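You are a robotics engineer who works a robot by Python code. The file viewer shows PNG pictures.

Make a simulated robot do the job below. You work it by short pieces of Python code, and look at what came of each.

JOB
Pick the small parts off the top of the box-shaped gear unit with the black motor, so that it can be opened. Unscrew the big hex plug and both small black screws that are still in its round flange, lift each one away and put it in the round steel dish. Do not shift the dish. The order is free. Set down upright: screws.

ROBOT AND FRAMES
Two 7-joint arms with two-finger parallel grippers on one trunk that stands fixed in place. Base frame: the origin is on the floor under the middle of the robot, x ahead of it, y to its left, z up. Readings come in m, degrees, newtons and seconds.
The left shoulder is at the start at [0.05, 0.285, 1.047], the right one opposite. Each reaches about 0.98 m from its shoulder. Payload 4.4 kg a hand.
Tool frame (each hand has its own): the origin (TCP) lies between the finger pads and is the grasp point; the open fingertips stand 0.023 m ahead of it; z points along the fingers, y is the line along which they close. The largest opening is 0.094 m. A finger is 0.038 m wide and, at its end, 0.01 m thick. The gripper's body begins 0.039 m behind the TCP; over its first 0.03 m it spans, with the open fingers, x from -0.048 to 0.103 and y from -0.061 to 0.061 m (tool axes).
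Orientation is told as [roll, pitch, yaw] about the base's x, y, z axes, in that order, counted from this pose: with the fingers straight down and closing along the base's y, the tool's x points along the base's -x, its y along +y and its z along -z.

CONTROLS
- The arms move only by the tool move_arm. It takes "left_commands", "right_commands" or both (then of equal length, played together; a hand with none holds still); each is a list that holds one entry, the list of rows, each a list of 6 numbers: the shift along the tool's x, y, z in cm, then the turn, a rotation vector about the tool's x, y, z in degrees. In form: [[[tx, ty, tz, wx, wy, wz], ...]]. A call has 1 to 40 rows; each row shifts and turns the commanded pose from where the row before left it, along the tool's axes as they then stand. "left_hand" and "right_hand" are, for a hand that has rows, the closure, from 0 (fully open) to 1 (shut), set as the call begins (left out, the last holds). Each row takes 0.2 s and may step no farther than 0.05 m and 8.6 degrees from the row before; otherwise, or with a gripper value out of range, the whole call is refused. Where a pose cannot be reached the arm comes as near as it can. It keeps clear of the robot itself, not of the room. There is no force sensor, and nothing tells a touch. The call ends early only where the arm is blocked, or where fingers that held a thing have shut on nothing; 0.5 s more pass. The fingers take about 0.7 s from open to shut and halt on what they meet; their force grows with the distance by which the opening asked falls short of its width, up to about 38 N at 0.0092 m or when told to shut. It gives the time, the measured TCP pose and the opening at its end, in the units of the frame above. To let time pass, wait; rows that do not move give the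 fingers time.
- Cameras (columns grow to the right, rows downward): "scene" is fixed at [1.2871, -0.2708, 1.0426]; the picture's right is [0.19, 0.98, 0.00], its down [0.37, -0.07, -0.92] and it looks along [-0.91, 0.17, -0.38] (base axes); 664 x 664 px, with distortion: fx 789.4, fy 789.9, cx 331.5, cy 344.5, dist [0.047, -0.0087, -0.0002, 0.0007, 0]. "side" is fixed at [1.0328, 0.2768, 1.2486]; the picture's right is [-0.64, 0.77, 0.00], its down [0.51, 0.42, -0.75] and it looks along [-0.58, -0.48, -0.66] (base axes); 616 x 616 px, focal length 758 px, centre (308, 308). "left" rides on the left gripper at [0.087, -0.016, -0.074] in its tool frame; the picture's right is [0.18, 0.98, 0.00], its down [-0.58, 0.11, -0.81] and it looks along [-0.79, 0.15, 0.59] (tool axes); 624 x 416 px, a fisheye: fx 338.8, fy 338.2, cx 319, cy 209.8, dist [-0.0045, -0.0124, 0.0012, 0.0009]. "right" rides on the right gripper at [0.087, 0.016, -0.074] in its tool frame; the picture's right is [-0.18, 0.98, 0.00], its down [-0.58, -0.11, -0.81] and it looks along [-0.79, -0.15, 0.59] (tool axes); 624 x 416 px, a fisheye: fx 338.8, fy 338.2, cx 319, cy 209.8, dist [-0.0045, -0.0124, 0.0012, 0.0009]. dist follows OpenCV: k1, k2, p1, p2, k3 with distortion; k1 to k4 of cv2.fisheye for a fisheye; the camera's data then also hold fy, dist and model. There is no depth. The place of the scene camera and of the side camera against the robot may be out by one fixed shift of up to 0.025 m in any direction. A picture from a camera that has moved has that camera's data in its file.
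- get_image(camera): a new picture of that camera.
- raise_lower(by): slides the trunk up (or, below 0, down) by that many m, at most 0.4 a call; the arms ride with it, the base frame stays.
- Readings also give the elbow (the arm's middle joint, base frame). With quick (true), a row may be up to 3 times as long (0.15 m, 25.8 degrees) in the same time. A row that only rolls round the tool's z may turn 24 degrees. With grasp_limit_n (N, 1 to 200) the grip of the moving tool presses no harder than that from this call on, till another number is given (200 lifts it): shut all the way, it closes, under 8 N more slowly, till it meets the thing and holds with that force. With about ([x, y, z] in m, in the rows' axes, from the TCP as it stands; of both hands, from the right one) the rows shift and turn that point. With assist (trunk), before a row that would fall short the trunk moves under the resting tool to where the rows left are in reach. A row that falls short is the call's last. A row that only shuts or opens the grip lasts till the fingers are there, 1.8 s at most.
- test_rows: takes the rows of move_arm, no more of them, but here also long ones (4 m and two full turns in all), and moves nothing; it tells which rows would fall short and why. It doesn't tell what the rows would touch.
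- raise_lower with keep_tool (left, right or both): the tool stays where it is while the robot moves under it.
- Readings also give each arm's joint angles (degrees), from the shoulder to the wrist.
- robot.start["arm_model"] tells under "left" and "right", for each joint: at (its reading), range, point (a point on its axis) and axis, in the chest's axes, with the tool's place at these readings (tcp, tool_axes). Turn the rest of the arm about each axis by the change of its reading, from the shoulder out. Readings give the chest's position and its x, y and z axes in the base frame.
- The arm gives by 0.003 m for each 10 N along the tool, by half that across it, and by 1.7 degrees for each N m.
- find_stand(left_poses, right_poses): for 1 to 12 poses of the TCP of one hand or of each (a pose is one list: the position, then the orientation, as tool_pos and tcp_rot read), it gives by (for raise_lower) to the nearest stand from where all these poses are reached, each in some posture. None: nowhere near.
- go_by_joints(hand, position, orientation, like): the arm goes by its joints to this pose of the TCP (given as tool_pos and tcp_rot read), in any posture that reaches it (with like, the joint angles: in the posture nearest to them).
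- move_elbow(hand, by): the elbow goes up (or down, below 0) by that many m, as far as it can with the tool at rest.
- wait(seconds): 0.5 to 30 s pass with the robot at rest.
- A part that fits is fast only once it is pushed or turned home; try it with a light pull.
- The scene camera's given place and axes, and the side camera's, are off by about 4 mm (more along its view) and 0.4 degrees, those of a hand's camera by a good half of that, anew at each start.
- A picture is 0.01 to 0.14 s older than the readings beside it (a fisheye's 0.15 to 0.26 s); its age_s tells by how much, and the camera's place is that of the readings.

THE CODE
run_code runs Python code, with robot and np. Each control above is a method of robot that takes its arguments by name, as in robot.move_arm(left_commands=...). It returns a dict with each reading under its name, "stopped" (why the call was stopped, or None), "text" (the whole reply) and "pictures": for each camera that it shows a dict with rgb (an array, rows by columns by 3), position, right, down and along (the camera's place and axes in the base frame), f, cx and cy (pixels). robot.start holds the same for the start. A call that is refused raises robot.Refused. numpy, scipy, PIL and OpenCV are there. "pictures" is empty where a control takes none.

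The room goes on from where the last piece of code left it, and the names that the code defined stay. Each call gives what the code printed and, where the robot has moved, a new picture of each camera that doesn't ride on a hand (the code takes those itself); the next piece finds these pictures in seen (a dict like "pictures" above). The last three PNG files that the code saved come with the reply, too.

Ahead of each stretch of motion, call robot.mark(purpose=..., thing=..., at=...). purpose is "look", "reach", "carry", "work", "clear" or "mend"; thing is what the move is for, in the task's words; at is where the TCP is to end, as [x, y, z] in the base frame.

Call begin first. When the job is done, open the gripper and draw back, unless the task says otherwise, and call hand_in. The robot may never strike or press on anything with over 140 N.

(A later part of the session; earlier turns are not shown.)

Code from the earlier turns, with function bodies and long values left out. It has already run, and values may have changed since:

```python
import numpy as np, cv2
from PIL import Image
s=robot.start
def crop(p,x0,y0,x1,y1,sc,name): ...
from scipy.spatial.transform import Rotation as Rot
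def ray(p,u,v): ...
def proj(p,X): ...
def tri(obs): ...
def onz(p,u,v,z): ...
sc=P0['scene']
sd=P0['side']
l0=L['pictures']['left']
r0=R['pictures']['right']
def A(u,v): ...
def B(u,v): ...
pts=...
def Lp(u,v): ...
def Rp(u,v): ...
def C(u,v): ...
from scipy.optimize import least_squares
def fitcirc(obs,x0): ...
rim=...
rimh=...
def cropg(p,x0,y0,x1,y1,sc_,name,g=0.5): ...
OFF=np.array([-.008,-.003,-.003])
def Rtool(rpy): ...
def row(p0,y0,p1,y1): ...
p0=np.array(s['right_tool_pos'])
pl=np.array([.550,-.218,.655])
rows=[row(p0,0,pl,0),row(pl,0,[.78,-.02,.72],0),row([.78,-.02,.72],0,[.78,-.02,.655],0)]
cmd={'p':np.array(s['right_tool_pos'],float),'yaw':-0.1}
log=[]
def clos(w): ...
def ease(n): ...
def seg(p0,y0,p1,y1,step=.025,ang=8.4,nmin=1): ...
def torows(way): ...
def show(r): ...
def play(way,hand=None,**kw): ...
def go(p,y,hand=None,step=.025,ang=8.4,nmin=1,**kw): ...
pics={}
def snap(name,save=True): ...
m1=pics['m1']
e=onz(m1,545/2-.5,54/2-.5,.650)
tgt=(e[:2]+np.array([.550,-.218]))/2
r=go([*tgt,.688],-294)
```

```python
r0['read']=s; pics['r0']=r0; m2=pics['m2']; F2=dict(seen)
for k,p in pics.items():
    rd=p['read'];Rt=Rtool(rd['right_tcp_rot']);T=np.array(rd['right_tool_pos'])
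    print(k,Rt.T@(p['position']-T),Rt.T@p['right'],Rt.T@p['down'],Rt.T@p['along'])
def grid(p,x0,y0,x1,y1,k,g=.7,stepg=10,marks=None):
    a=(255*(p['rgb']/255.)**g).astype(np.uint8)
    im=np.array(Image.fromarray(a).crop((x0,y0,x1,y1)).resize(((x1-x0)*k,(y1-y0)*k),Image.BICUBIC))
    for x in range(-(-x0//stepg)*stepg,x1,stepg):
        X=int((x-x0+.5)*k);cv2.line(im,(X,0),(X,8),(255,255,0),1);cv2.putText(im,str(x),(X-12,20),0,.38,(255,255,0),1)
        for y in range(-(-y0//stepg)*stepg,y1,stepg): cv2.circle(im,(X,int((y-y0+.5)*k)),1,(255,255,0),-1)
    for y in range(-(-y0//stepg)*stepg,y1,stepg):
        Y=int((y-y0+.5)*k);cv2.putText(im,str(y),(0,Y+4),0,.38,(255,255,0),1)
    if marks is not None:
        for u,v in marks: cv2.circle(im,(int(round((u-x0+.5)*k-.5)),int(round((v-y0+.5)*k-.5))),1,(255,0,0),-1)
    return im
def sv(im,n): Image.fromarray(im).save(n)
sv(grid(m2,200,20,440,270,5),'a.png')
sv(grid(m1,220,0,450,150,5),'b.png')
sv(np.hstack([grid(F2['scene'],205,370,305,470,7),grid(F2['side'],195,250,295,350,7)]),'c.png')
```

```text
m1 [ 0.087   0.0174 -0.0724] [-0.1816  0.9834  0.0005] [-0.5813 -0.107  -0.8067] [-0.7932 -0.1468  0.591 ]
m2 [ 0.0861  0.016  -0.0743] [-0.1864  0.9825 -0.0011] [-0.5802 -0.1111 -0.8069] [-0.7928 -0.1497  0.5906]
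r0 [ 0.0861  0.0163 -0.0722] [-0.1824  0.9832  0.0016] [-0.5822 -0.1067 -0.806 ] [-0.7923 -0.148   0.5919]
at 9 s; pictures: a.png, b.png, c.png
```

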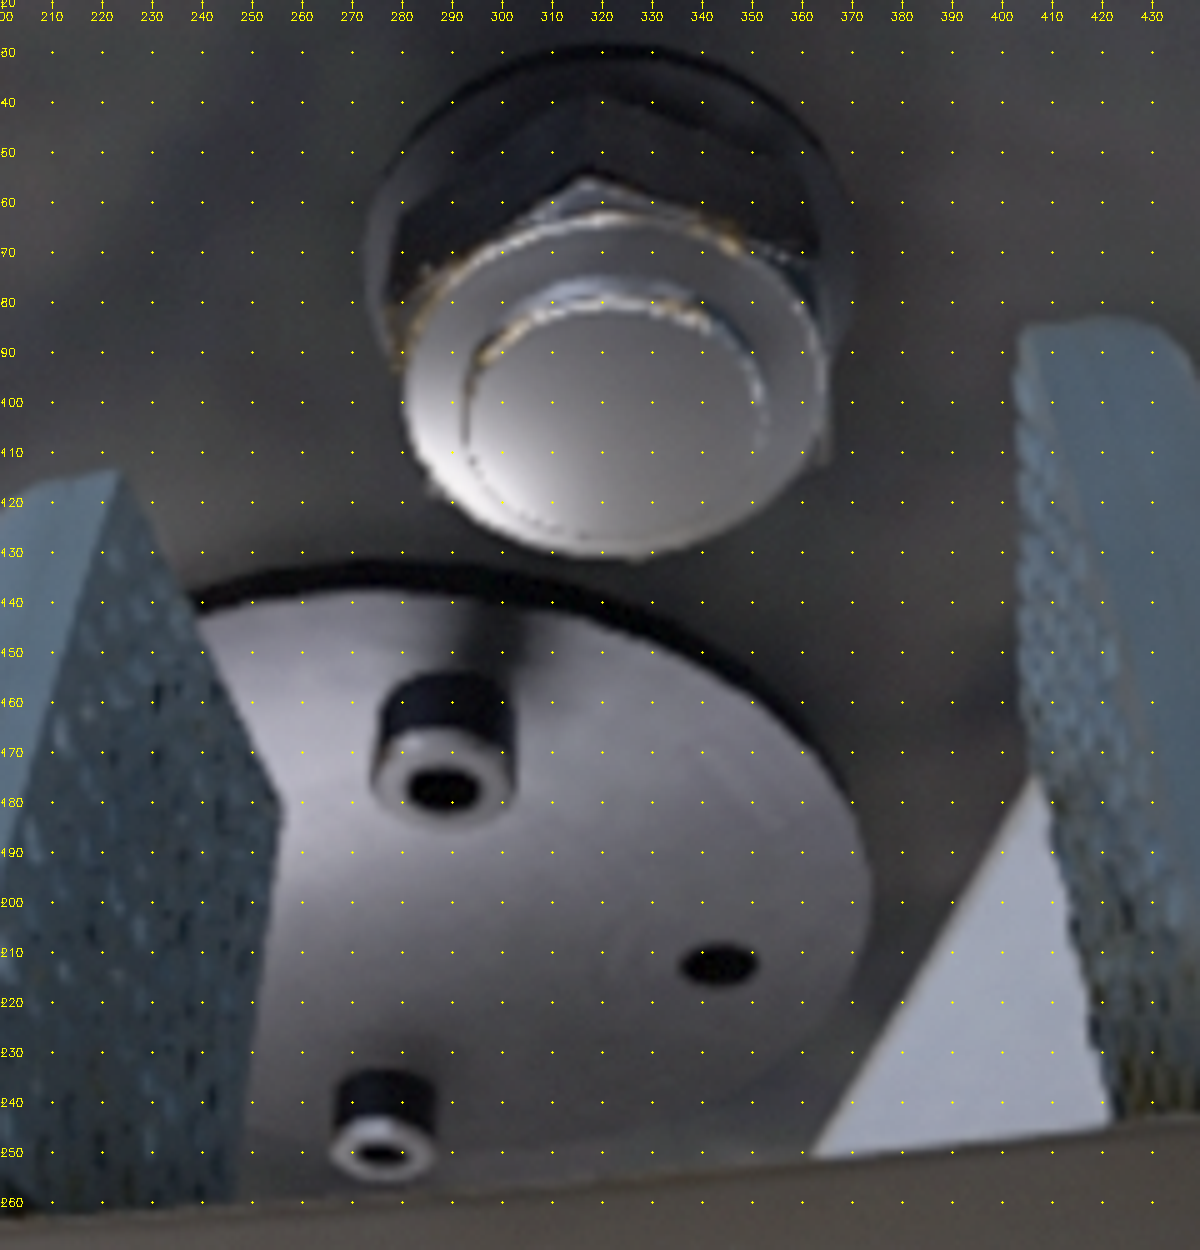

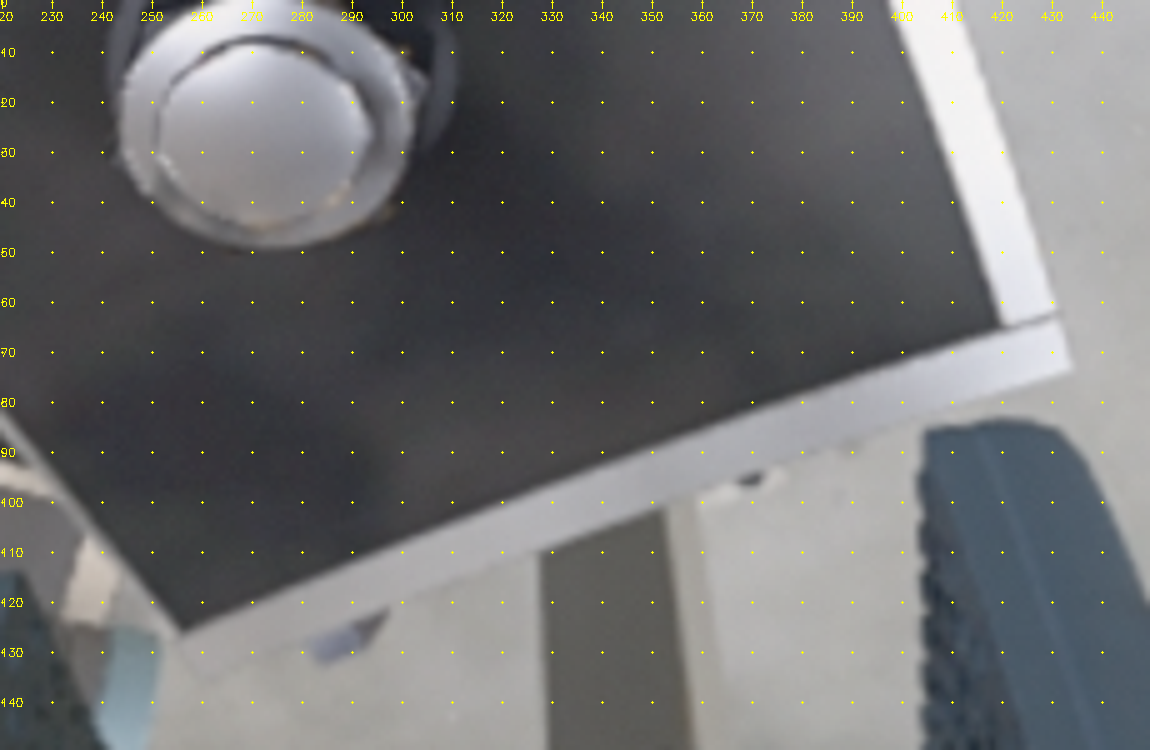

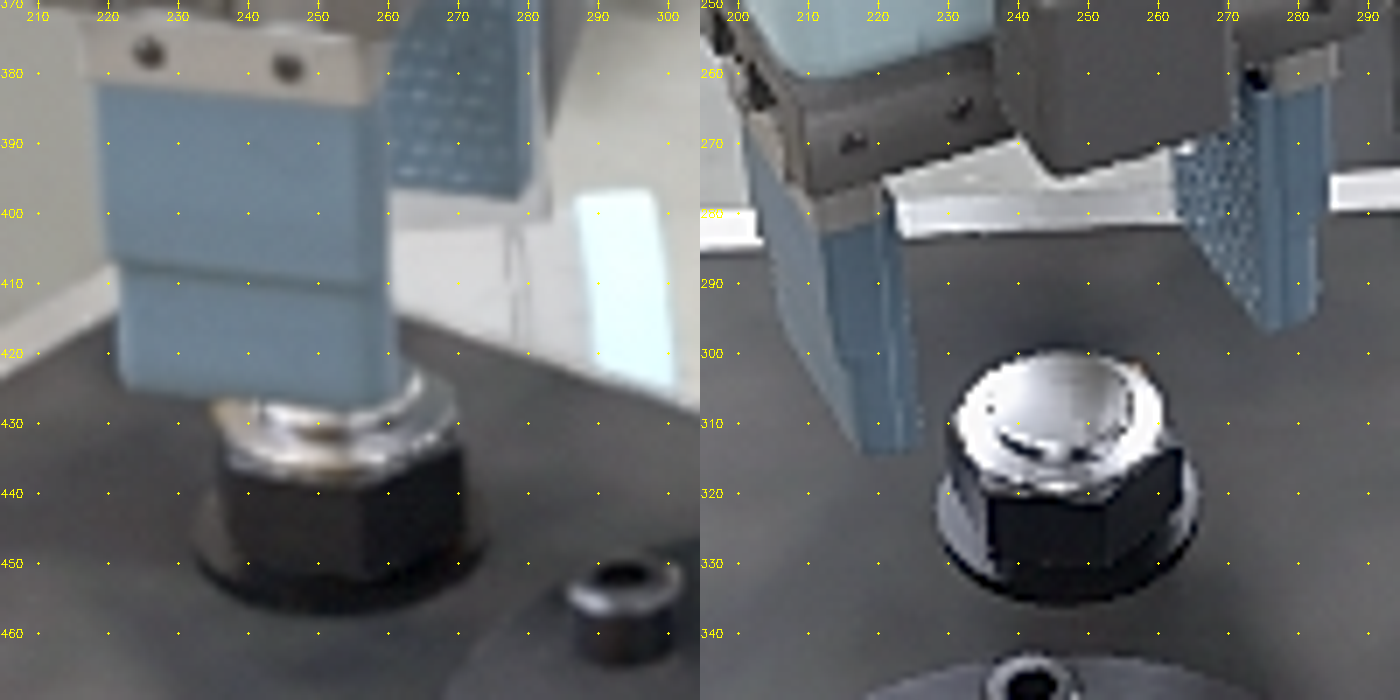

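```python
def camR(p): return np.stack([p['right'],p['down'],p['along']],1)
def adj(p,dt,dr,shift=np.zeros(3)):
    q=dict(p);Rc=camR(p);q['position']=p['position']+Rc@dt+shift
    Rn=Rc@Rot.from_rotvec(dr).as_matrix();q['right'],q['down'],q['along']=Rn.T
    return q
views={'scene':('scene',sc),'side':('side',sd),'l0':('left',l0),'r0':('right',r0),'m1':('right',m1),'m2':('right',m2)}
obs=[]
for k,o in pts.items(): obs+= [('scene',k,o[0][1],o[0][2],.5),('side',k,o[1][1],o[1][2],.5)]
obs+=[('l0','h1',*Lp(215,131)[1:],.5),('l0','s2top',*Lp(351,134)[1:],.5),('r0','h1',*Rp(413,138)[1:],.5),('r0','s2top',*Rp(606,168)[1:],.5),
('r0','dish',*Rp(711,459)[1:],.6),('scene','dish',*C(402,395)[1:],.6),
('m2','plugtop',322.8,104.3,.8),('m2','s1top',288,177.4,.5),('m2','s2top',275.8,250.2,.5),('m2','h2',343.3,212.5,.5),
('m1','plugtop',272.3,27,.6),('m1','cin',420,64.8,.7),('side','cin',*B(103,39)[1:],.7),('m1','c1',434.3,73.6,.7),('side','c1',*B(68,7)[1:],.7),('scene','c1',136.5,456,1),
('m1','cin2',255.8,126.2,.7),('scene','cin2',*A(134,81)[1:],.7)]
# finger tip corners: (view, reading, sx, sy, u, v, sigma)
rd2=m2['read']
fobs=[('m2',rd2,1,-1,223.2,113.3,1),('m2',rd2,1,1,403.5,85,1.5),('m2',rd2,-1,-1,256.8,181,1),
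('side',rd2,-1,-1,226,313.5,1),('side',rd2,-1,1,274.5,297,1),('side',rd2,1,1,262.3,281.8,1),('scene',rd2,-1,1,278.5,398.3,1),('scene',rd2,-1,-1,261.8,423.5,1.5)]
X0={k:tri(o)[0]+OFF for k,o in pts.items()};X0.update(dish=np.array([.76,-.034,.63]),cin=np.array([.55,-.325,.625]),c1=np.array([.55,-.335,.625]),cin2=np.array([.455,-.225,.625]))
def bundle(verbose=True):
    names=list(X0);cams=['scene','side','left','right'];hv=[v for v in views if views[v][0] in('left','right')]
    def unpack(x):
        i=0;X={n:x[3*j:3*j+3] for j,n in enumerate(names)};i=3*len(names)
        cp={c:x[i+6*j:i+6*j+6] for j,c in enumerate(cams)};i+=24
        sh=x[i:i+3];i+=3;hw=x[i];i+=1
        vp={v:x[i+6*j:i+6*j+6] for j,v in enumerate(hv)}
        V={}
        for v,(c,p) in views.items():
            d=cp[c]+(vp[v] if v in vp else 0)
            V[v]=adj(p,d[:3],d[3:],sh if c in('scene','side') else np.zeros(3))
        return X,cp,sh,hw,vp,V
    def f(x):
        X,cp,sh,hw,vp,V=unpack(x);res=[]
        for v,n,u,w,sg in obs: res+=list((proj(V[v],X[n])[0]-[u,w])/sg)
        for v,rd,sx,sy,u,w,sg in fobs:
            loc=np.array([sx*hw,sy*rd['right_grip_width']/2,.023])
            if views[v][0]=='right': uv=proj(adj(NOM,cp['right'][:3],cp['right'][3:]),loc)[0]
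            else: uv=proj(V[v],np.array(rd['right_tool_pos'])+Rtool(rd['right_tcp_rot'])@loc)[0]
            res+=list((uv-[u,w])/sg)
        for c in cams:
            k=1 if c in('scene','side') else .55
            res+=list(cp[c][:3]/(k*np.array([.003,.003,.005])))+list(cp[c][3:]/(k*np.radians(.3)))
        res+=list(sh/.012)+[(hw-.018)/.001]
        for v in vp: res+=list(vp[v][:3]/.0006)+list(vp[v][3:]/np.radians(.1))
        return np.array(res)
    x0=np.r_[np.concatenate([X0[n] for n in names]),np.zeros(27),.018,np.zeros(6*len(hv))]
    rr=least_squares(f,x0,x_scale=1e-3);out=unpack(rr.x);sdv=np.sqrt(np.diag(np.linalg.inv(rr.jac.T@rr.jac)))
    if verbose:
        print('cost',rr.cost,np.round(rr.fun[:2*len(obs)+2*len(fobs)],1))
        for j,n in enumerate(names): print(n,out[0][n],np.round(sdv[3*j:3*j+3]*1000,1))
        for c in cams: print(c,out[1][c][:3]*1000,np.degrees(out[1][c][3:]))
        print(out[2],out[3])
    return out
Rm=Rot.from_matrix([Rtool(p['read']['right_tcp_rot']).T@camR(p) for p in pics.values()]).mean().as_matrix()
NOM=dict(m2);NOM.update(position=np.array([.0868,.0163,-.0736]),right=Rm[:,0],down=Rm[:,1],along=Rm[:,2])
X,cp,sh,hw,vp,V=bundle()
for u,v in((317,54),(363.5,70),(277,82),(366,112),(285.5,118.5)):
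    q=onz(V['m2'],u,v,X['plugtop'][2]-.005)-X['plugtop'];print(np.hypot(*q[:2]),np.degrees(np.arctan2(q[1],q[0]))%60)
```

```text
cost 17.699516152048023 [ 0.2 -0.2 -0.1  0.2 -0.2 -0.4 -0.1  0.5 -0.3  0.4 -0.7  0.3 -0.2  0.1
  0.3 -0.4  0.1  0.3 -0.4 -0.2  0.5  0.3 -0.5 -0.1 -0.1  0.1  0.6  0.2
 -0.8 -0.1  0.3 -0.3 -0.8 -0.4  0.  -0.   0.7  0.   0.3  0.1 -0.8  0.5
  0.5 -0.2  1.  -0.1  0.4  0.2  0.5  0.8  0.1 -0.4  0.3  0.1  0.4  0.1
  0.9 -0.4 -1.2  0.5 -0.2 -0.2  0.6 -0.5  0.1  0.6 -0.5 -1.9 -0.1  0.
 -0.5  0.7]
plugtop [ 0.5547 -0.2195  0.6471] [0.5 0.4 0.7]
s1top [ 0.6008 -0.1837  0.6368] [0.6 0.5 0.7]
s2top [ 0.6588 -0.1256  0.6362] [0.8 0.8 0.7]
h1 [ 0.6591 -0.1837  0.6262] [0.8 0.7 0.8]
h2 [ 0.6009 -0.1256  0.6259] [0.6 0.8 0.8]
dish [ 0.7647 -0.0409  0.6313] [1.4 1.5 1.2]
cin [ 0.5528 -0.3247  0.6221] [1.6 2.  3.1]
c1 [ 0.5499 -0.3395  0.6203] [1.1 1.1 1.5]
cin2 [ 0.4534 -0.2293  0.619 ] [2.5 0.7 2.2]
scene [ 0.9727 -0.4403 -0.1196] [0.0106 0.254  0.0334]
side [-1.038  -0.1407  3.9571] [-0.042   0.2837  0.2136]
left [-0.4919  0.7802  1.1625] [-0.0587  0.0088 -0.0522]
right [-0.6155  0.0221  8.513 ] [-0.0677  0.1553 -0.0385]
[-0.0027 -0.009  -0.0066] 0.018267637793618088
0.020101034781362413 0.996547002163723
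0.020627918070232808 5.27114322319477
0.019270235323005067 2.070302063207407
0.0201664180383363 3.2834595253371788
0.019171826923827483 1.2709143197030257
at 9 s; pictures: none, as the robot has not moved
```

```python
import inspect
PRI=np.array([.004,.004,.012])
def bundle(verbose=True):
    names=list(X0);cams=['scene','side','left','right'];hv=[v for v in views if views[v][0] in('left','right')]
    def unpack(x):
        i=0;X={n:x[3*j:3*j+3] for j,n in enumerate(names)};i=3*len(names)
        cp={c:x[i+6*j:i+6*j+6] for j,c in enumerate(cams)};i+=24
        sh=x[i:i+3];i+=3;hw=x[i];i+=1
        vp={v:x[i+6*j:i+6*j+6] for j,v in enumerate(hv)}
        V={}
        for v,(c,p) in views.items():
            d=cp[c]+(vp[v] if v in vp else 0)
            V[v]=adj(p,d[:3],d[3:],sh if c in('scene','side') else np.zeros(3))
        return X,cp,sh,hw,vp,V
    def f(x):
        X,cp,sh,hw,vp,V=unpack(x);res=[]
        for v,n,u,w,sg in obs: res+=list((proj(V[v],X[n])[0]-[u,w])/sg)
        for v,rd,sx,sy,u,w,sg in fobs:
            loc=np.array([sx*hw,sy*rd['right_grip_width']/2,.023])
            if views[v][0]=='right': uv=proj(adj(NOM,cp['right'][:3],cp['right'][3:]),loc)[0]
            else: uv=proj(V[v],np.array(rd['right_tool_pos'])+Rtool(rd['right_tcp_rot'])@loc)[0]
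            res+=list((uv-[u,w])/sg)
        for c in cams:
            k=1 if c in('scene','side') else .55
            res+=list(cp[c][:3]/(k*PRI))+list(cp[c][3:]/(k*np.radians(.4)))
        res+=list(sh/.012)+[(hw-.018)/.001]
        for v in vp: res+=list(vp[v][:3]/.0006)+list(vp[v][3:]/np.radians(.1))
        return np.array(res)
    x0=np.r_[np.concatenate([X0[n] for n in names]),np.zeros(27),.018,np.zeros(6*len(hv))]
    rr=least_squares(f,x0,x_scale=1e-3);out=unpack(rr.x);sdv=np.sqrt(np.diag(np.linalg.inv(rr.jac.T@rr.jac)))
    if verbose:
        print('cost',rr.cost,np.round(rr.fun[:2*len(obs)+2*len(fobs)],1))
        for j,n in enumerate(names): print(n,out[0][n],np.round(sdv[3*j:3*j+3]*1000,1))
        for c in cams: print(c,out[1][c][:3]*1000,np.degrees(out[1][c][3:]))
        print(out[2],out[3])
    return out
X,cp,sh,hw,vp,V=bundle()
zt=X['plugtop'][2]
print('hex top ring',fitcirc([(V['m2'],u,v) for u,v in((280.5,100),(364,95),(322,62),(323,131.5),(292,122),(350,123))]+[(V['m1'],u,v) for u,v in((243.5,25),(302,22),(273,49.3),(252,41),(295,41))],[.555,-.22,.645,.017]))
print('washer',fitcirc([(V['m2'],u,v) for u,v in((272.5,75),(322,28),(371.5,72),(290,38.5),(355,40))]+[(V['m1'],u,v) for u,v in((241,12),(311.5,13))]+[(V['side'],u,v) for u,v in((246.5,335.7),(228.3,323),(265.8,322))]+[(V['scene'],u,v) for u,v in((252,457.3),(231.8,448),(274.5,447))],[.555,-.22,.622,.022]))
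print('rim',fitcirc([(V['scene'] if p is sc else V['side'],u,v) for p,u,v in rim]+[(V['l0'] if p is l0 else V['r0'],u,v) for p,u,v in rimh],[.76,-.03,.66,.07]))
def D(u,v): return (V['side'],130+u/4-.5,410+v/4-.5)
fl=[D(139,450),D(425,205),D(690,415),D(200,295),D(620,280),D(180,585),(V['scene'],*C(108,345)[1:]),(V['scene'],*C(350,226)[1:]),(V['scene'],*C(715,420)[1:]),(V['scene'],*C(600,285)[1:]),(V['r0'],*Rp(650,596)[1:]),(V['r0'],*Rp(760,550)[1:]),(V['l0'],*Lp(464,390)[1:]),(V['l0'],*Lp(760,550)[1:])]
print('floor',fitcirc(fl,[.76,-.03,.63,.06]))
print('near corners',onz(V['scene'],466,587,.62),onz(V['side'],330,521,.62))
```

```text
cost 11.64149541810294 [ 0.3 -0.2 -0.2  0.1 -0.1 -0.4 -0.1  0.5 -0.4  0.4 -0.5  0.4 -0.3  0.1
  0.2 -0.3  0.1  0.3 -0.3 -0.2  0.5  0.3 -0.6 -0.2  0.   0.   0.7  0.1
 -0.9 -0.2  0.4 -0.4 -0.7 -0.4  0.  -0.1  0.5  0.1  0.2  0.1 -0.7  0.3
  0.5 -0.2  0.9 -0.1  0.4  0.3  0.3  0.7  0.2 -0.3  0.2  0.1  0.4  0.1
  0.7 -0.3 -0.7  0.5 -0.4 -0.1  0.6 -0.5  0.2  0.5 -0.4 -2.  -0.1  0.
 -0.4  0.8]
plugtop [ 0.5548 -0.2196  0.6473] [0.5 0.4 0.7]
s1top [ 0.6007 -0.1839  0.637 ] [0.6 0.6 0.7]
s2top [ 0.6586 -0.126   0.6364] [0.9 0.9 0.8]
h1 [ 0.6588 -0.184   0.6265] [0.9 0.7 0.9]
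h2 [ 0.6009 -0.126   0.6261] [0.7 0.8 0.8]
dish [ 0.7641 -0.0415  0.6316] [1.6 1.7 1.3]
cin [ 0.5527 -0.3245  0.6221] [1.6 2.  3.2]
c1 [ 0.5499 -0.3391  0.6204] [1.1 1.2 1.6]
cin2 [ 0.4538 -0.2293  0.6192] [2.5 0.7 2.3]
scene [ 0.3694 -0.3747  3.9531] [-0.038   0.2807  0.0487]
side [-1.3687  0.107   9.2834] [-0.0485  0.3632  0.2434]
left [-0.9778  0.6529  1.4856] [-0.0463 -0.0141 -0.0638]
right [-0.8195 -0.1203  9.2097] [-0.0665  0.208  -0.035 ]
[-0.0012 -0.0093 -0.0053] 0.018167189119769736
hex top ring (array([ 0.5551, -0.2194,  0.6437,  0.0171]), array([-0.5, -0.1,  0.4,  0.2,  0.1,  0.3, -0.1,  0. , -0.1, -0.4,  0.2]))
washer (array([ 0.5551, -0.2193,  0.6214,  0.0223]), array([-0.1, -0.2,  0.5, -0.6, -0.5,  0.2, -0.1, -0.2,  0.1,  0.3,  0.5,
        0.8, -0.6]))
rim (array([ 0.7644, -0.0408,  0.661 ,  0.0747]), array([ 0.4, -0. , -0.4, -0.6,  0.7,  1.3, -1.2, -0.7, -0.2, -0.8,  0.2,
       -0.8,  2.9,  2.1, -0.3, -1.5,  1.6,  0.7, -0.9, -1.1, -0.3, -1.1,
        0.9,  0.3, -1.1]))
floor (array([ 0.7652, -0.0413,  0.6327,  0.0631]), array([-0.6,  0.4,  0.5,  2.1, -0.9, -0.7, -0.2, -0.7, -0.5,  0.8, -0.8,
       -0.5, -0.6,  1.7]))
near corners [ 0.8057 -0.0773  0.62  ] [0.7054 0.0254 0.62  ]
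at 9 s; pictures: none, as the robot has not moved
```

```python
PL=np.array([.555,-.2193])
r=go([*PL,.649],-296,step=.012)
robot.mark(purpose='reach',thing='big hex plug',at=[*PL,.649])
r=play([(cmd['p'],cmd['yaw'])],hand=1.0)
p=snap('g1')
```

```text
t 10.5 pos [0.5558, -0.221, 0.6486] rot [0.1, 0.3, 64.3] w 0.0599 err mm [ 0.8 -1.7 -0.4] yawerr 0.3 J [34.3, 31.3, -46.8, 99.0, -134.2, 100.7, 160.8] stopped None
t 11.5 pos [0.5544, -0.2195, 0.6495] rot [0.3, 0.2, 63.7] w 0.0349 err mm [-0.6 -0.2  0.5] yawerr -0.3 J [34.0, 31.2, -46.7, 99.2, -134.3, 100.9, 161.5] stopped None
at 12 s; pictures: scene, side, hand.png
```

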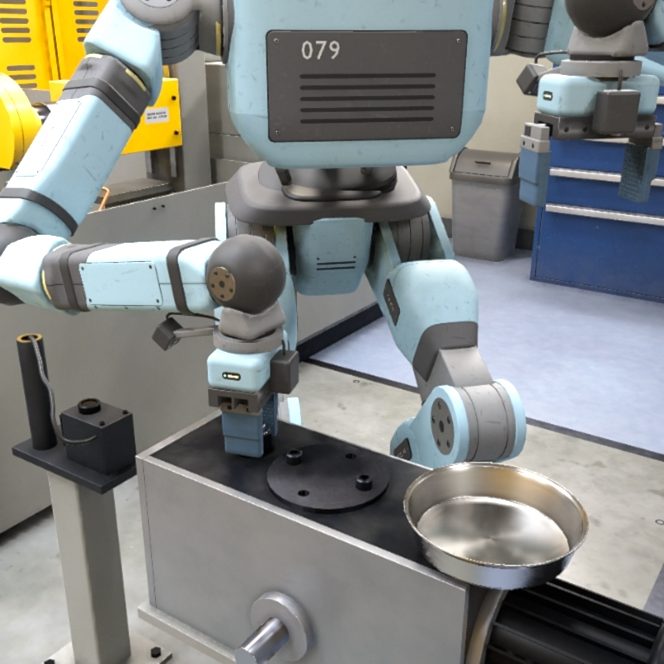

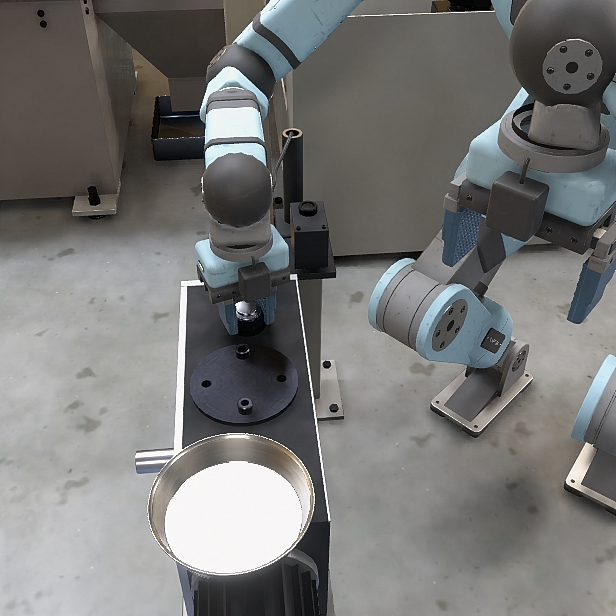

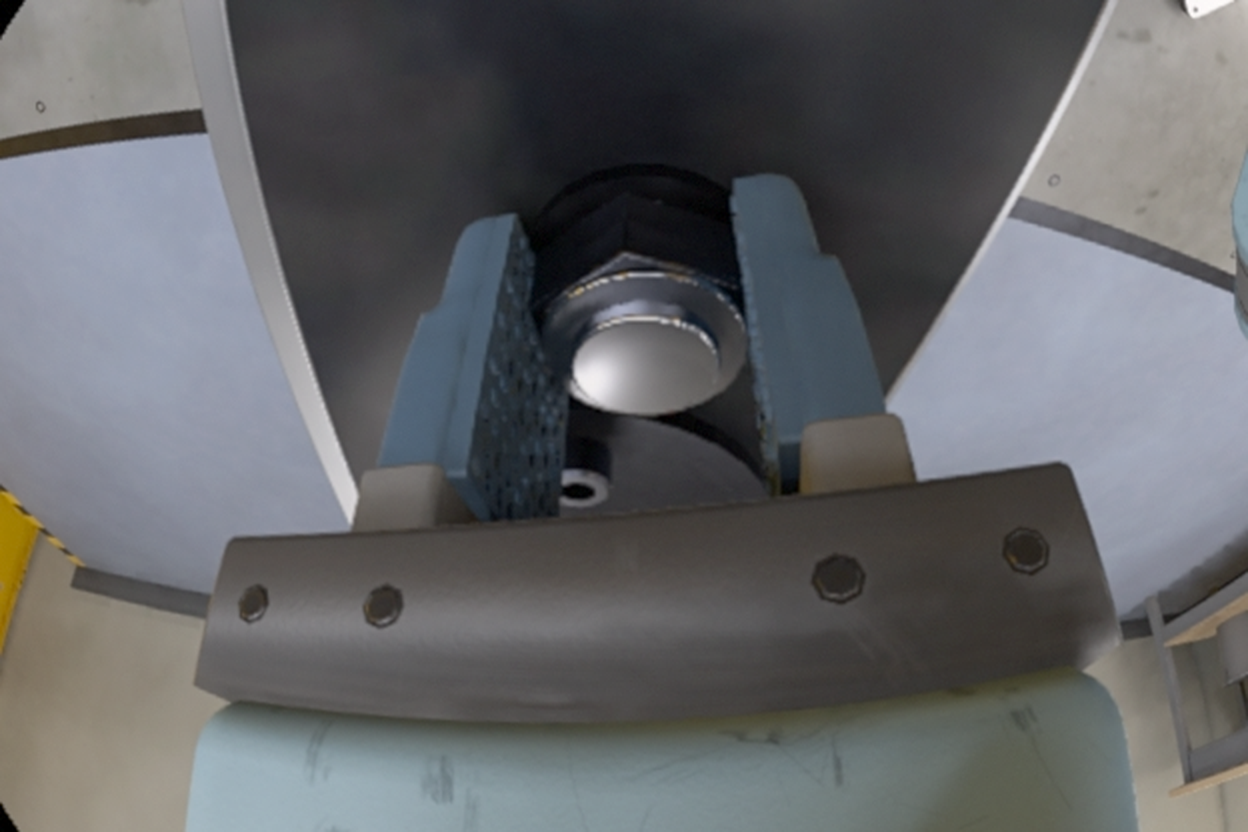

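```python
robot.mark(purpose='work',thing='big hex plug',at=[*PL,.651])
r=go(cmd['p'],-176,ang=15)
p=snap('g2')
sv(np.hstack([grid(pics['g1'],240,70,400,220,4),grid(pics['g2'],240,70,400,220,4)]),'a.png')
for k in('m2','g1','g2'): print(k,pics[k]['position'])
```

```text
t 13.9 pos [0.5578, -0.2179, 0.6498] rot [0.0, 0.3, -175.5] w 0.0348 err mm [2.8 1.4 0.8] yawerr 0.5 J [48.5, 38.8, -67.6, 99.3, -121.9, 88.9, 49.8] stopped None
m2 [ 0.5066 -0.2914  0.762 ]
g1 [ 0.5014 -0.2903  0.7222]
g2 [ 0.6433 -0.2278  0.7238]
at 14 s; pictures: scene, side, hand.png, a.png
```

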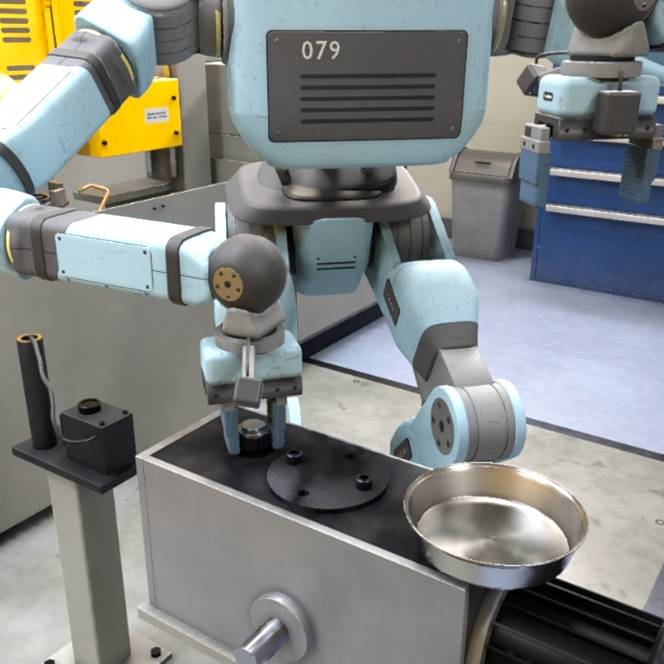

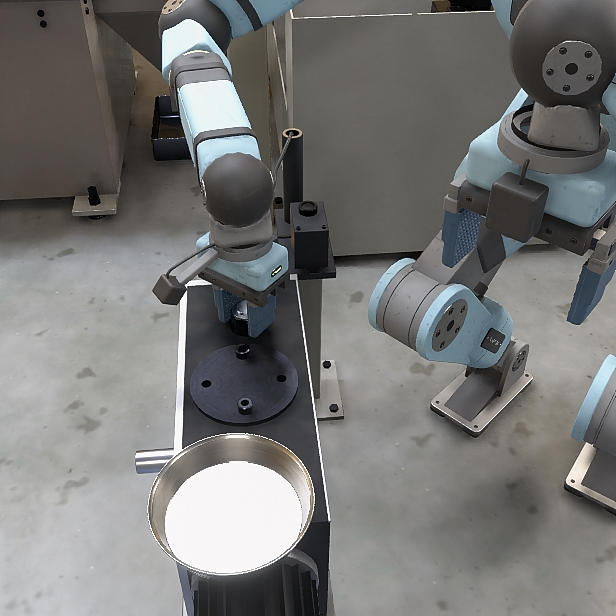

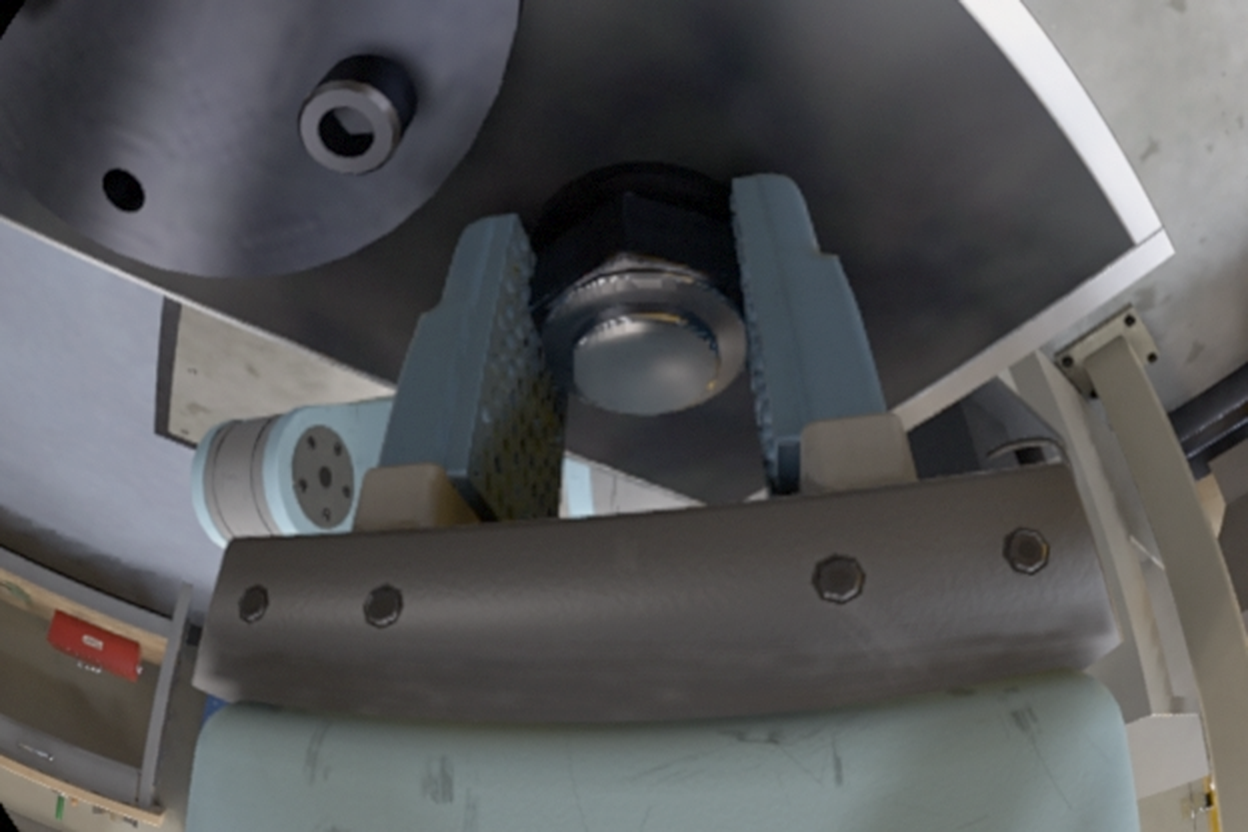

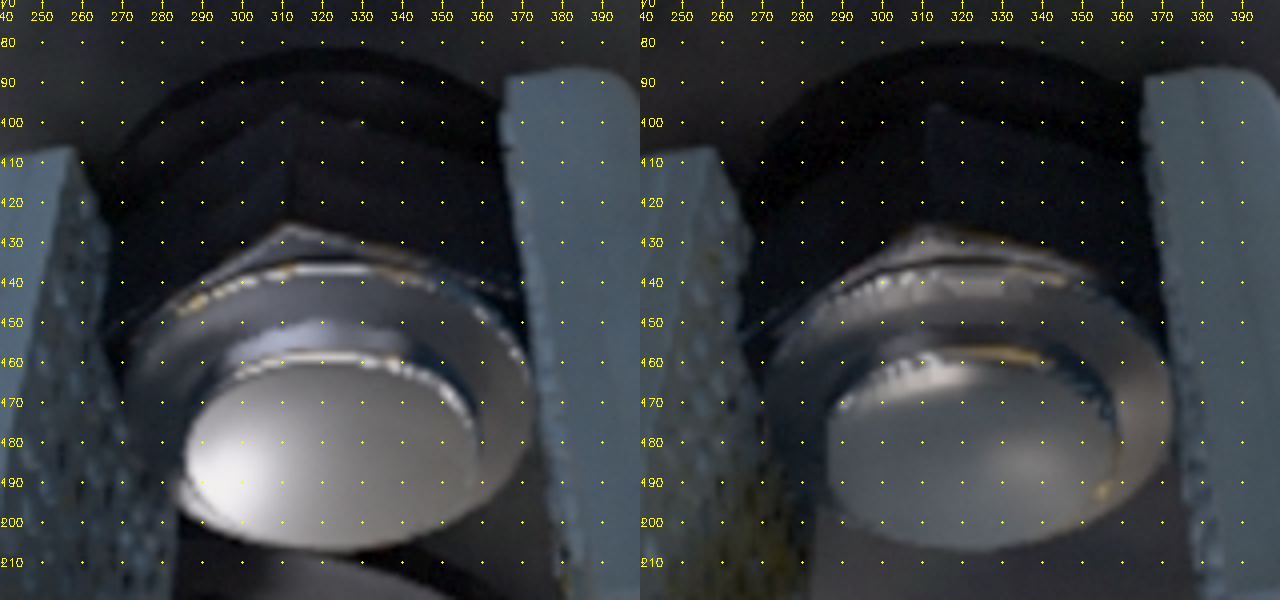

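```python
def turnway(y1,dz0=0.,dz1=0.,amax=20):
    # roll in place; the small lifts ride on the slow first and last rows
    p=cmd['p'].copy();y=cmd['yaw'];sg=np.sign(y1-y);tot=abs(y1-y)
    n=int(np.ceil((tot-16)/amax));way=[]
    p=p+[0,0,dz0];y+=8*sg;way.append((p,y))
    for i in range(n): y+=sg*(tot-16)/n;way.append((p,y))
    p=p+[0,0,dz1];way.append((p,y1))
    return way
def fixed():
    return {c:robot.get_image(camera=c)['pictures'][c] for c in('scene','side')}
r=play(turnway(34,.001,.0005))
snap('g3');F3=fixed()
r=go(cmd['p']+[0,0,.003],cmd['yaw'],nmin=2)
snap('g4');F4=fixed()
def shift(a,b,x0,y0,x1,y1):
    ga=cv2.cvtColor(a['rgb'],cv2.COLOR_RGB2GRAY).astype(np.float32);gb=cv2.cvtColor(b['rgb'],cv2.COLOR_RGB2GRAY).astype(np.float32)
    t=ga[y0:y1,x0:x1];m=25;X0_,Y0_=max(0,x0-m),max(0,y0-m)
    res=cv2.matchTemplate(gb[Y0_:y1+m,X0_:x1+m],t,cv2.TM_CCOEFF_NORMED);_,_,_,loc=cv2.minMaxLoc(res)
    W=np.array([[1,0,X0_+loc[0]],[0,1,Y0_+loc[1]]],np.float32)
    cc,W=cv2.findTransformECC(t,gb,W,cv2.MOTION_TRANSLATION,(3,100,1e-5),None,3)
    return np.round([W[0,2]-x0,W[1,2]-y0,cc],2)
print('scene hand shift px',shift(F3['scene'],F4['scene'],215,350,290,420))
sv(np.hstack([grid(pics['g3'],240,70,400,220,4),grid(pics['g4'],240,70,400,220,4)]),'a.png')
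sv(np.hstack([grid(F3['scene'],205,380,305,480,6),grid(F4['scene'],205,380,305,480,6)]),'b.png')
```

```text
t 16.6 pos [0.5524, -0.22, 0.6514] rot [0.1, 0.2, 34.2] w 0.0348 err mm [-2.6 -0.7  0.9] yawerr 0.2 J [67.3, 41.4, -93.0, 99.5, -110.1, 75.6, -153.1] stopped None
t 17.2 pos [0.5524, -0.22, 0.6514] rot [0.1, 0.2, 34.3] w 0.0348 err mm [-2.6 -0.7 -2.1] yawerr 0.3 J [67.4, 41.5, -93.0, 99.6, -110.1, 75.7, -153.1] stopped None
scene hand shift px [0.02 0.09 1.  ]
at 17 s; pictures: scene, side, hand.png, a.png, b.png
```

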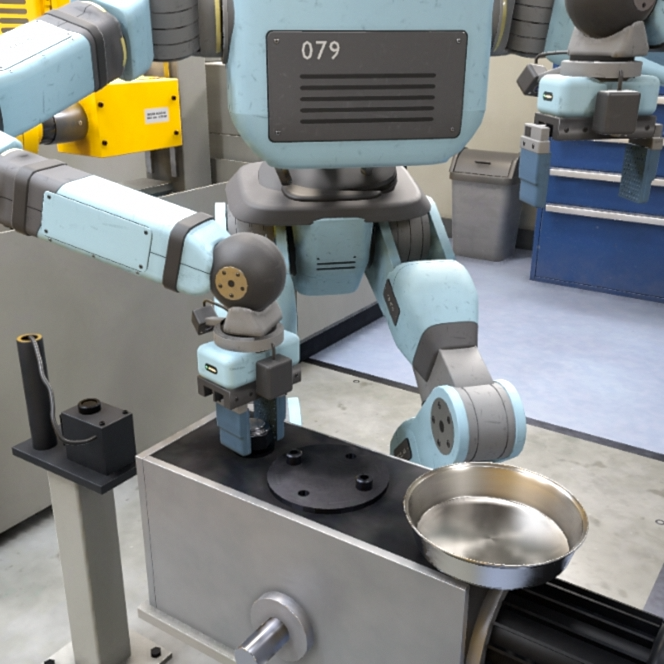

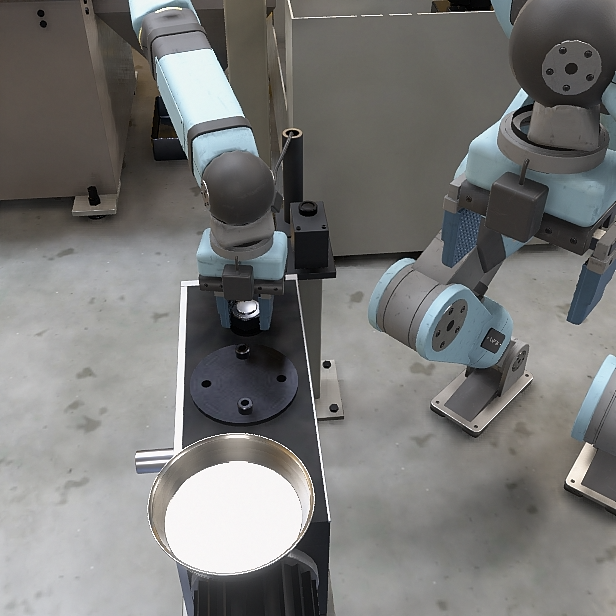

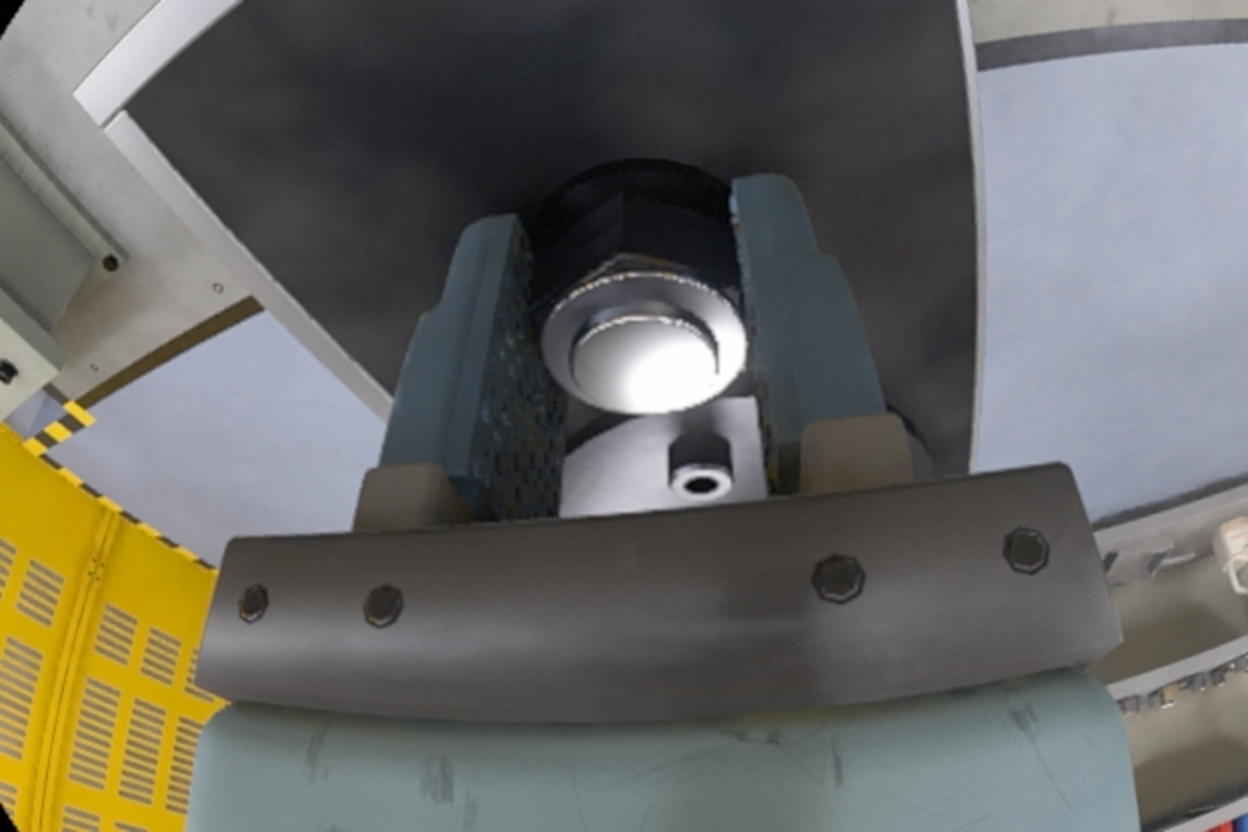

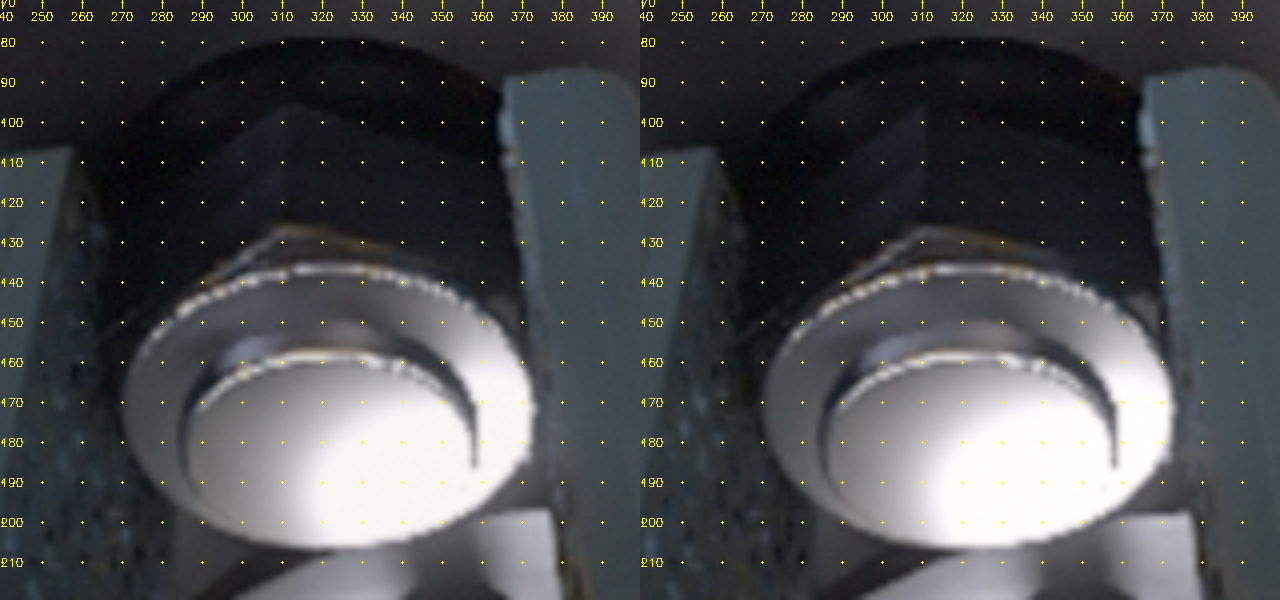

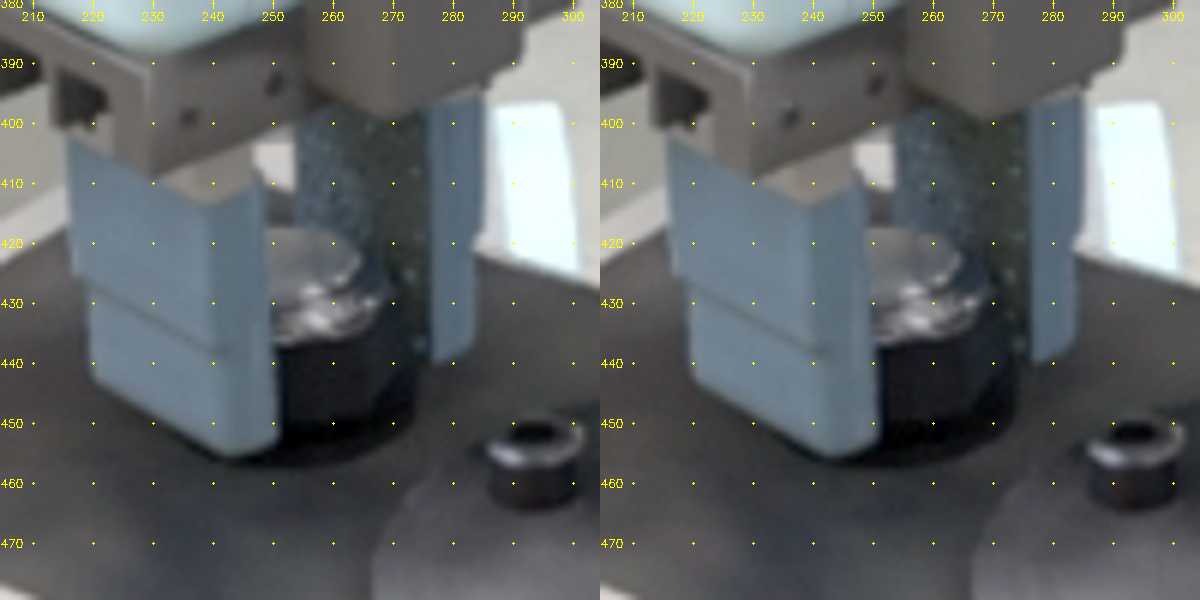

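```python
g1,g2,g4=pics['g1'],pics['g2'],pics['g4']
t=[grid(g1,260,215,320,275,6),grid(g2,145,30,205,90,6),grid(g2,35,65,95,125,6),grid(g2,545,90,605,150,6),grid(g4,320,210,380,270,6),grid(g4,25,25,85,85,6)]
sv(np.vstack([np.hstack(t[:3]),np.hstack(t[3:])]),'a.png')
for c,r_ in log: print(c['p'],c['yaw'],r_['right_tool_pos'])
for k,p in pics.items():
    Rt=camR(p)@Rm.T;print(k,p['position']-Rt@NOM['position'])
```

```text
[ 0.56  -0.245  0.765] -150.0 [0.5593, -0.2448, 0.7646]
[ 0.5559 -0.2175  0.688 ] -294.0 [0.5562, -0.2189, 0.688]
[ 0.555  -0.2193  0.649 ] -296.0 [0.5558, -0.221, 0.6486]
[ 0.555  -0.2193  0.649 ] -296.0 [0.5544, -0.2195, 0.6495]
[ 0.555  -0.2193  0.649 ] -176.0 [0.5578, -0.2179, 0.6498]
[ 0.555  -0.2193  0.6505] 34 [0.5524, -0.22, 0.6514]
[ 0.555  -0.2193  0.6535] 34.0 [0.5524, -0.22, 0.6514]
m1 [ 0.56   -0.2458  0.7635]
m2 [ 0.5569 -0.2185  0.6887]
r0 [ 0.5979 -0.378   0.8523]
g1 [ 0.5541 -0.2199  0.6481]
g2 [ 0.5558 -0.2181  0.6499]
g3 [ 0.5547 -0.219   0.6496]
g4 [ 0.5547 -0.2191  0.6496]
at 17 s; pictures: a.png
```

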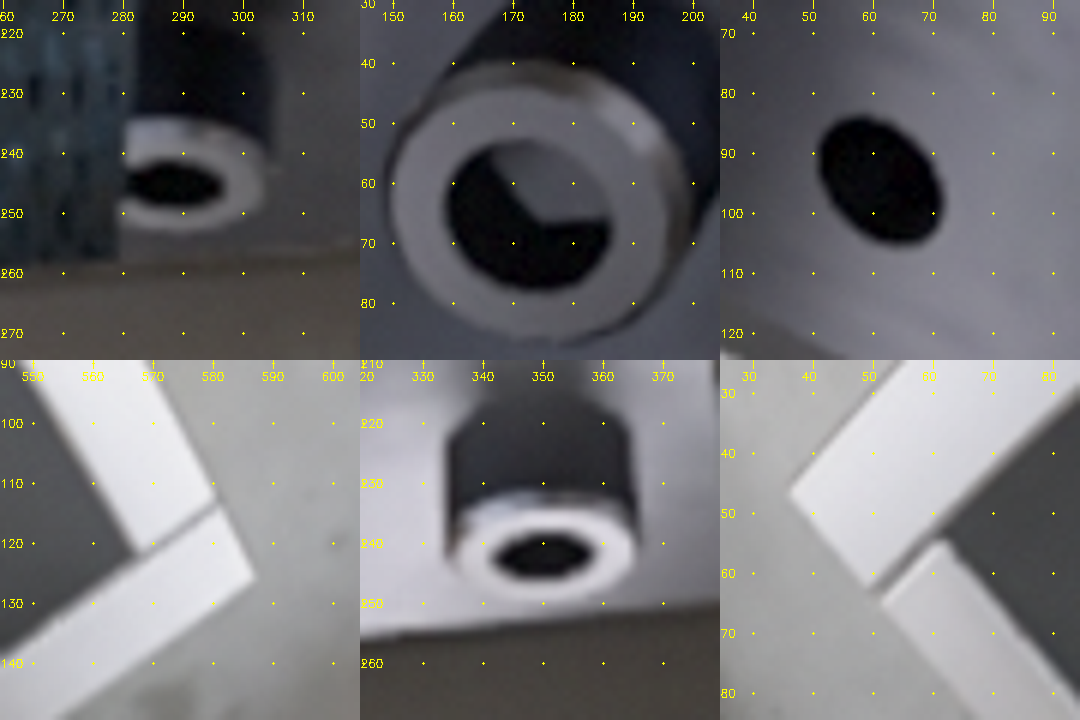

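```python
def fused(p):
    rd=p['read'];Ra=Rtool(rd['right_tcp_rot']);Rb=camR(p)@Rm.T
    Rt=Rot.from_matrix([Ra,Rb]).mean().as_matrix()
    pos=(np.array(rd['right_tool_pos'])+Rt@NOM['position']+p['position'])/2
    q=dict(p);q['position']=pos;q['right'],q['down'],q['along']=(Rt@Rm).T
    return q
ks=['r0','m1','m2','g1','g2','g4']
Rm=Rot.from_matrix([Rtool(pics[k]['read']['right_tcp_rot']).T@camR(pics[k]) for k in ks]).mean().as_matrix()
print(np.mean([Rtool(pics[k]['read']['right_tcp_rot']).T@(pics[k]['position']-pics[k]['read']['right_tool_pos']) for k in ks],0))
NOM.update(position=np.array([.0866,.0163,-.0736]),right=Rm[:,0],down=Rm[:,1],along=Rm[:,2])
for k in ks: views[k]=('right',fused(pics[k]))
obs+=[('g1','s1top',288.3,245.1,.6),('g1','plugtop',322.2,183.5,1),('g2','s1top',172.5,65.4,.5),('g2','h2',61.4,94.7,.5),('g2','cin',567.5,121.8,.7),('g2','c1',587,126,.7),('g4','s1top',350.1,242,.5),('g4','cin',61.5,53.5,.7),('g4','c1',35.8,46.8,.7)]
X,cp,sh,hw,vp,V=bundle()
HC=adj(NOM,cp['right'][:3],cp['right'][3:])
for k,dz in(('g1',0),('g2',.0007),('g4',.0018)): print(k,onz(V[k],322.2,183.3,X['plugtop'][2]+dz))
print('in tool',[onz(HC,322.2,183.3,z) for z in(0,.001,.002,.003)])
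```

```text
[ 0.0859  0.0165 -0.0728]
cost 90.65948229873256 [ 1.3  0.   1.1  0.8  1.2 -0.6  0.8  0.9 -0.1  0.6 -1.4  0.6  0.   0.1
 -0.  -0.7 -1.7 -1.3  0.2 -1.9  0.8  0.3 -0.8 -0.2 -0.2 -0.1  0.2 -0.7
 -0.  -0.   0.  -0.  -2.7 -0.2  0.1  1.2  1.   0.8  2.1 -1.6 -2.3  2.7
  2.3 -2.1 -0.6  1.1  1.6 -2.2 -1.   1.  -2.   1.4  0.5  0.3  0.8  0.1
  0.9  1.  -1.3 -0.8  1.8 -0.8 -1.8 -1.7 -1.8  1.7 -1.7  2.5  0.4  0.3
 -0.6 -0.2  0.1  0.2  0.6 -0.1 -1.6  0.2 -0.3 -0.1  0.4 -0.7  0.4  0.8
  0.1 -2.1  0.  -0.  -0.6  0.8]
plugtop [ 0.5547 -0.2188  0.6469] [0.4 0.4 0.5]
s1top [ 0.6003 -0.1827  0.6372] [0.4 0.4 0.5]
s2top [ 0.6575 -0.1252  0.637 ] [0.8 0.7 0.7]
h1 [ 0.6581 -0.1829  0.6267] [0.8 0.6 0.8]
h2 [ 0.5986 -0.1262  0.6268] [0.5 0.7 0.6]
dish [ 0.763  -0.041   0.6336] [1.5 1.5 1.2]
cin [ 0.5536 -0.3272  0.6175] [0.5 0.7 0.7]
c1 [ 0.5518 -0.3404  0.6182] [0.5 0.8 0.7]
cin2 [ 0.4547 -0.229   0.6187] [2.4 0.7 2.2]
scene [1.0542 1.6432 1.1179] [-0.105   0.1973 -0.5352]
side [-0.4361 -2.3961  9.8226] [-0.4    -0.0375 -0.4622]
left [-0.9275  0.2168  1.5356] [-0.0275  0.001  -0.038 ]
right [-0.4514  0.2359  8.3876] [0.0553 0.1228 0.1973]
[-0.0078 -0.0084 -0.0044] 0.018198881286592087
g1 [ 0.5546 -0.2183  0.6469]
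g2 [ 0.5568 -0.2189  0.6476]
g4 [ 0.5546 -0.218   0.6487]
in tool [array([0.0013, 0.001 , 0.    ]), array([0.0001, 0.0008, 0.001 ]), array([-0.001 ,  0.0006,  0.002 ]), array([-0.0022,  0.0005,  0.003 ])]
at 17 s; pictures: none, as the robot has not moved
```

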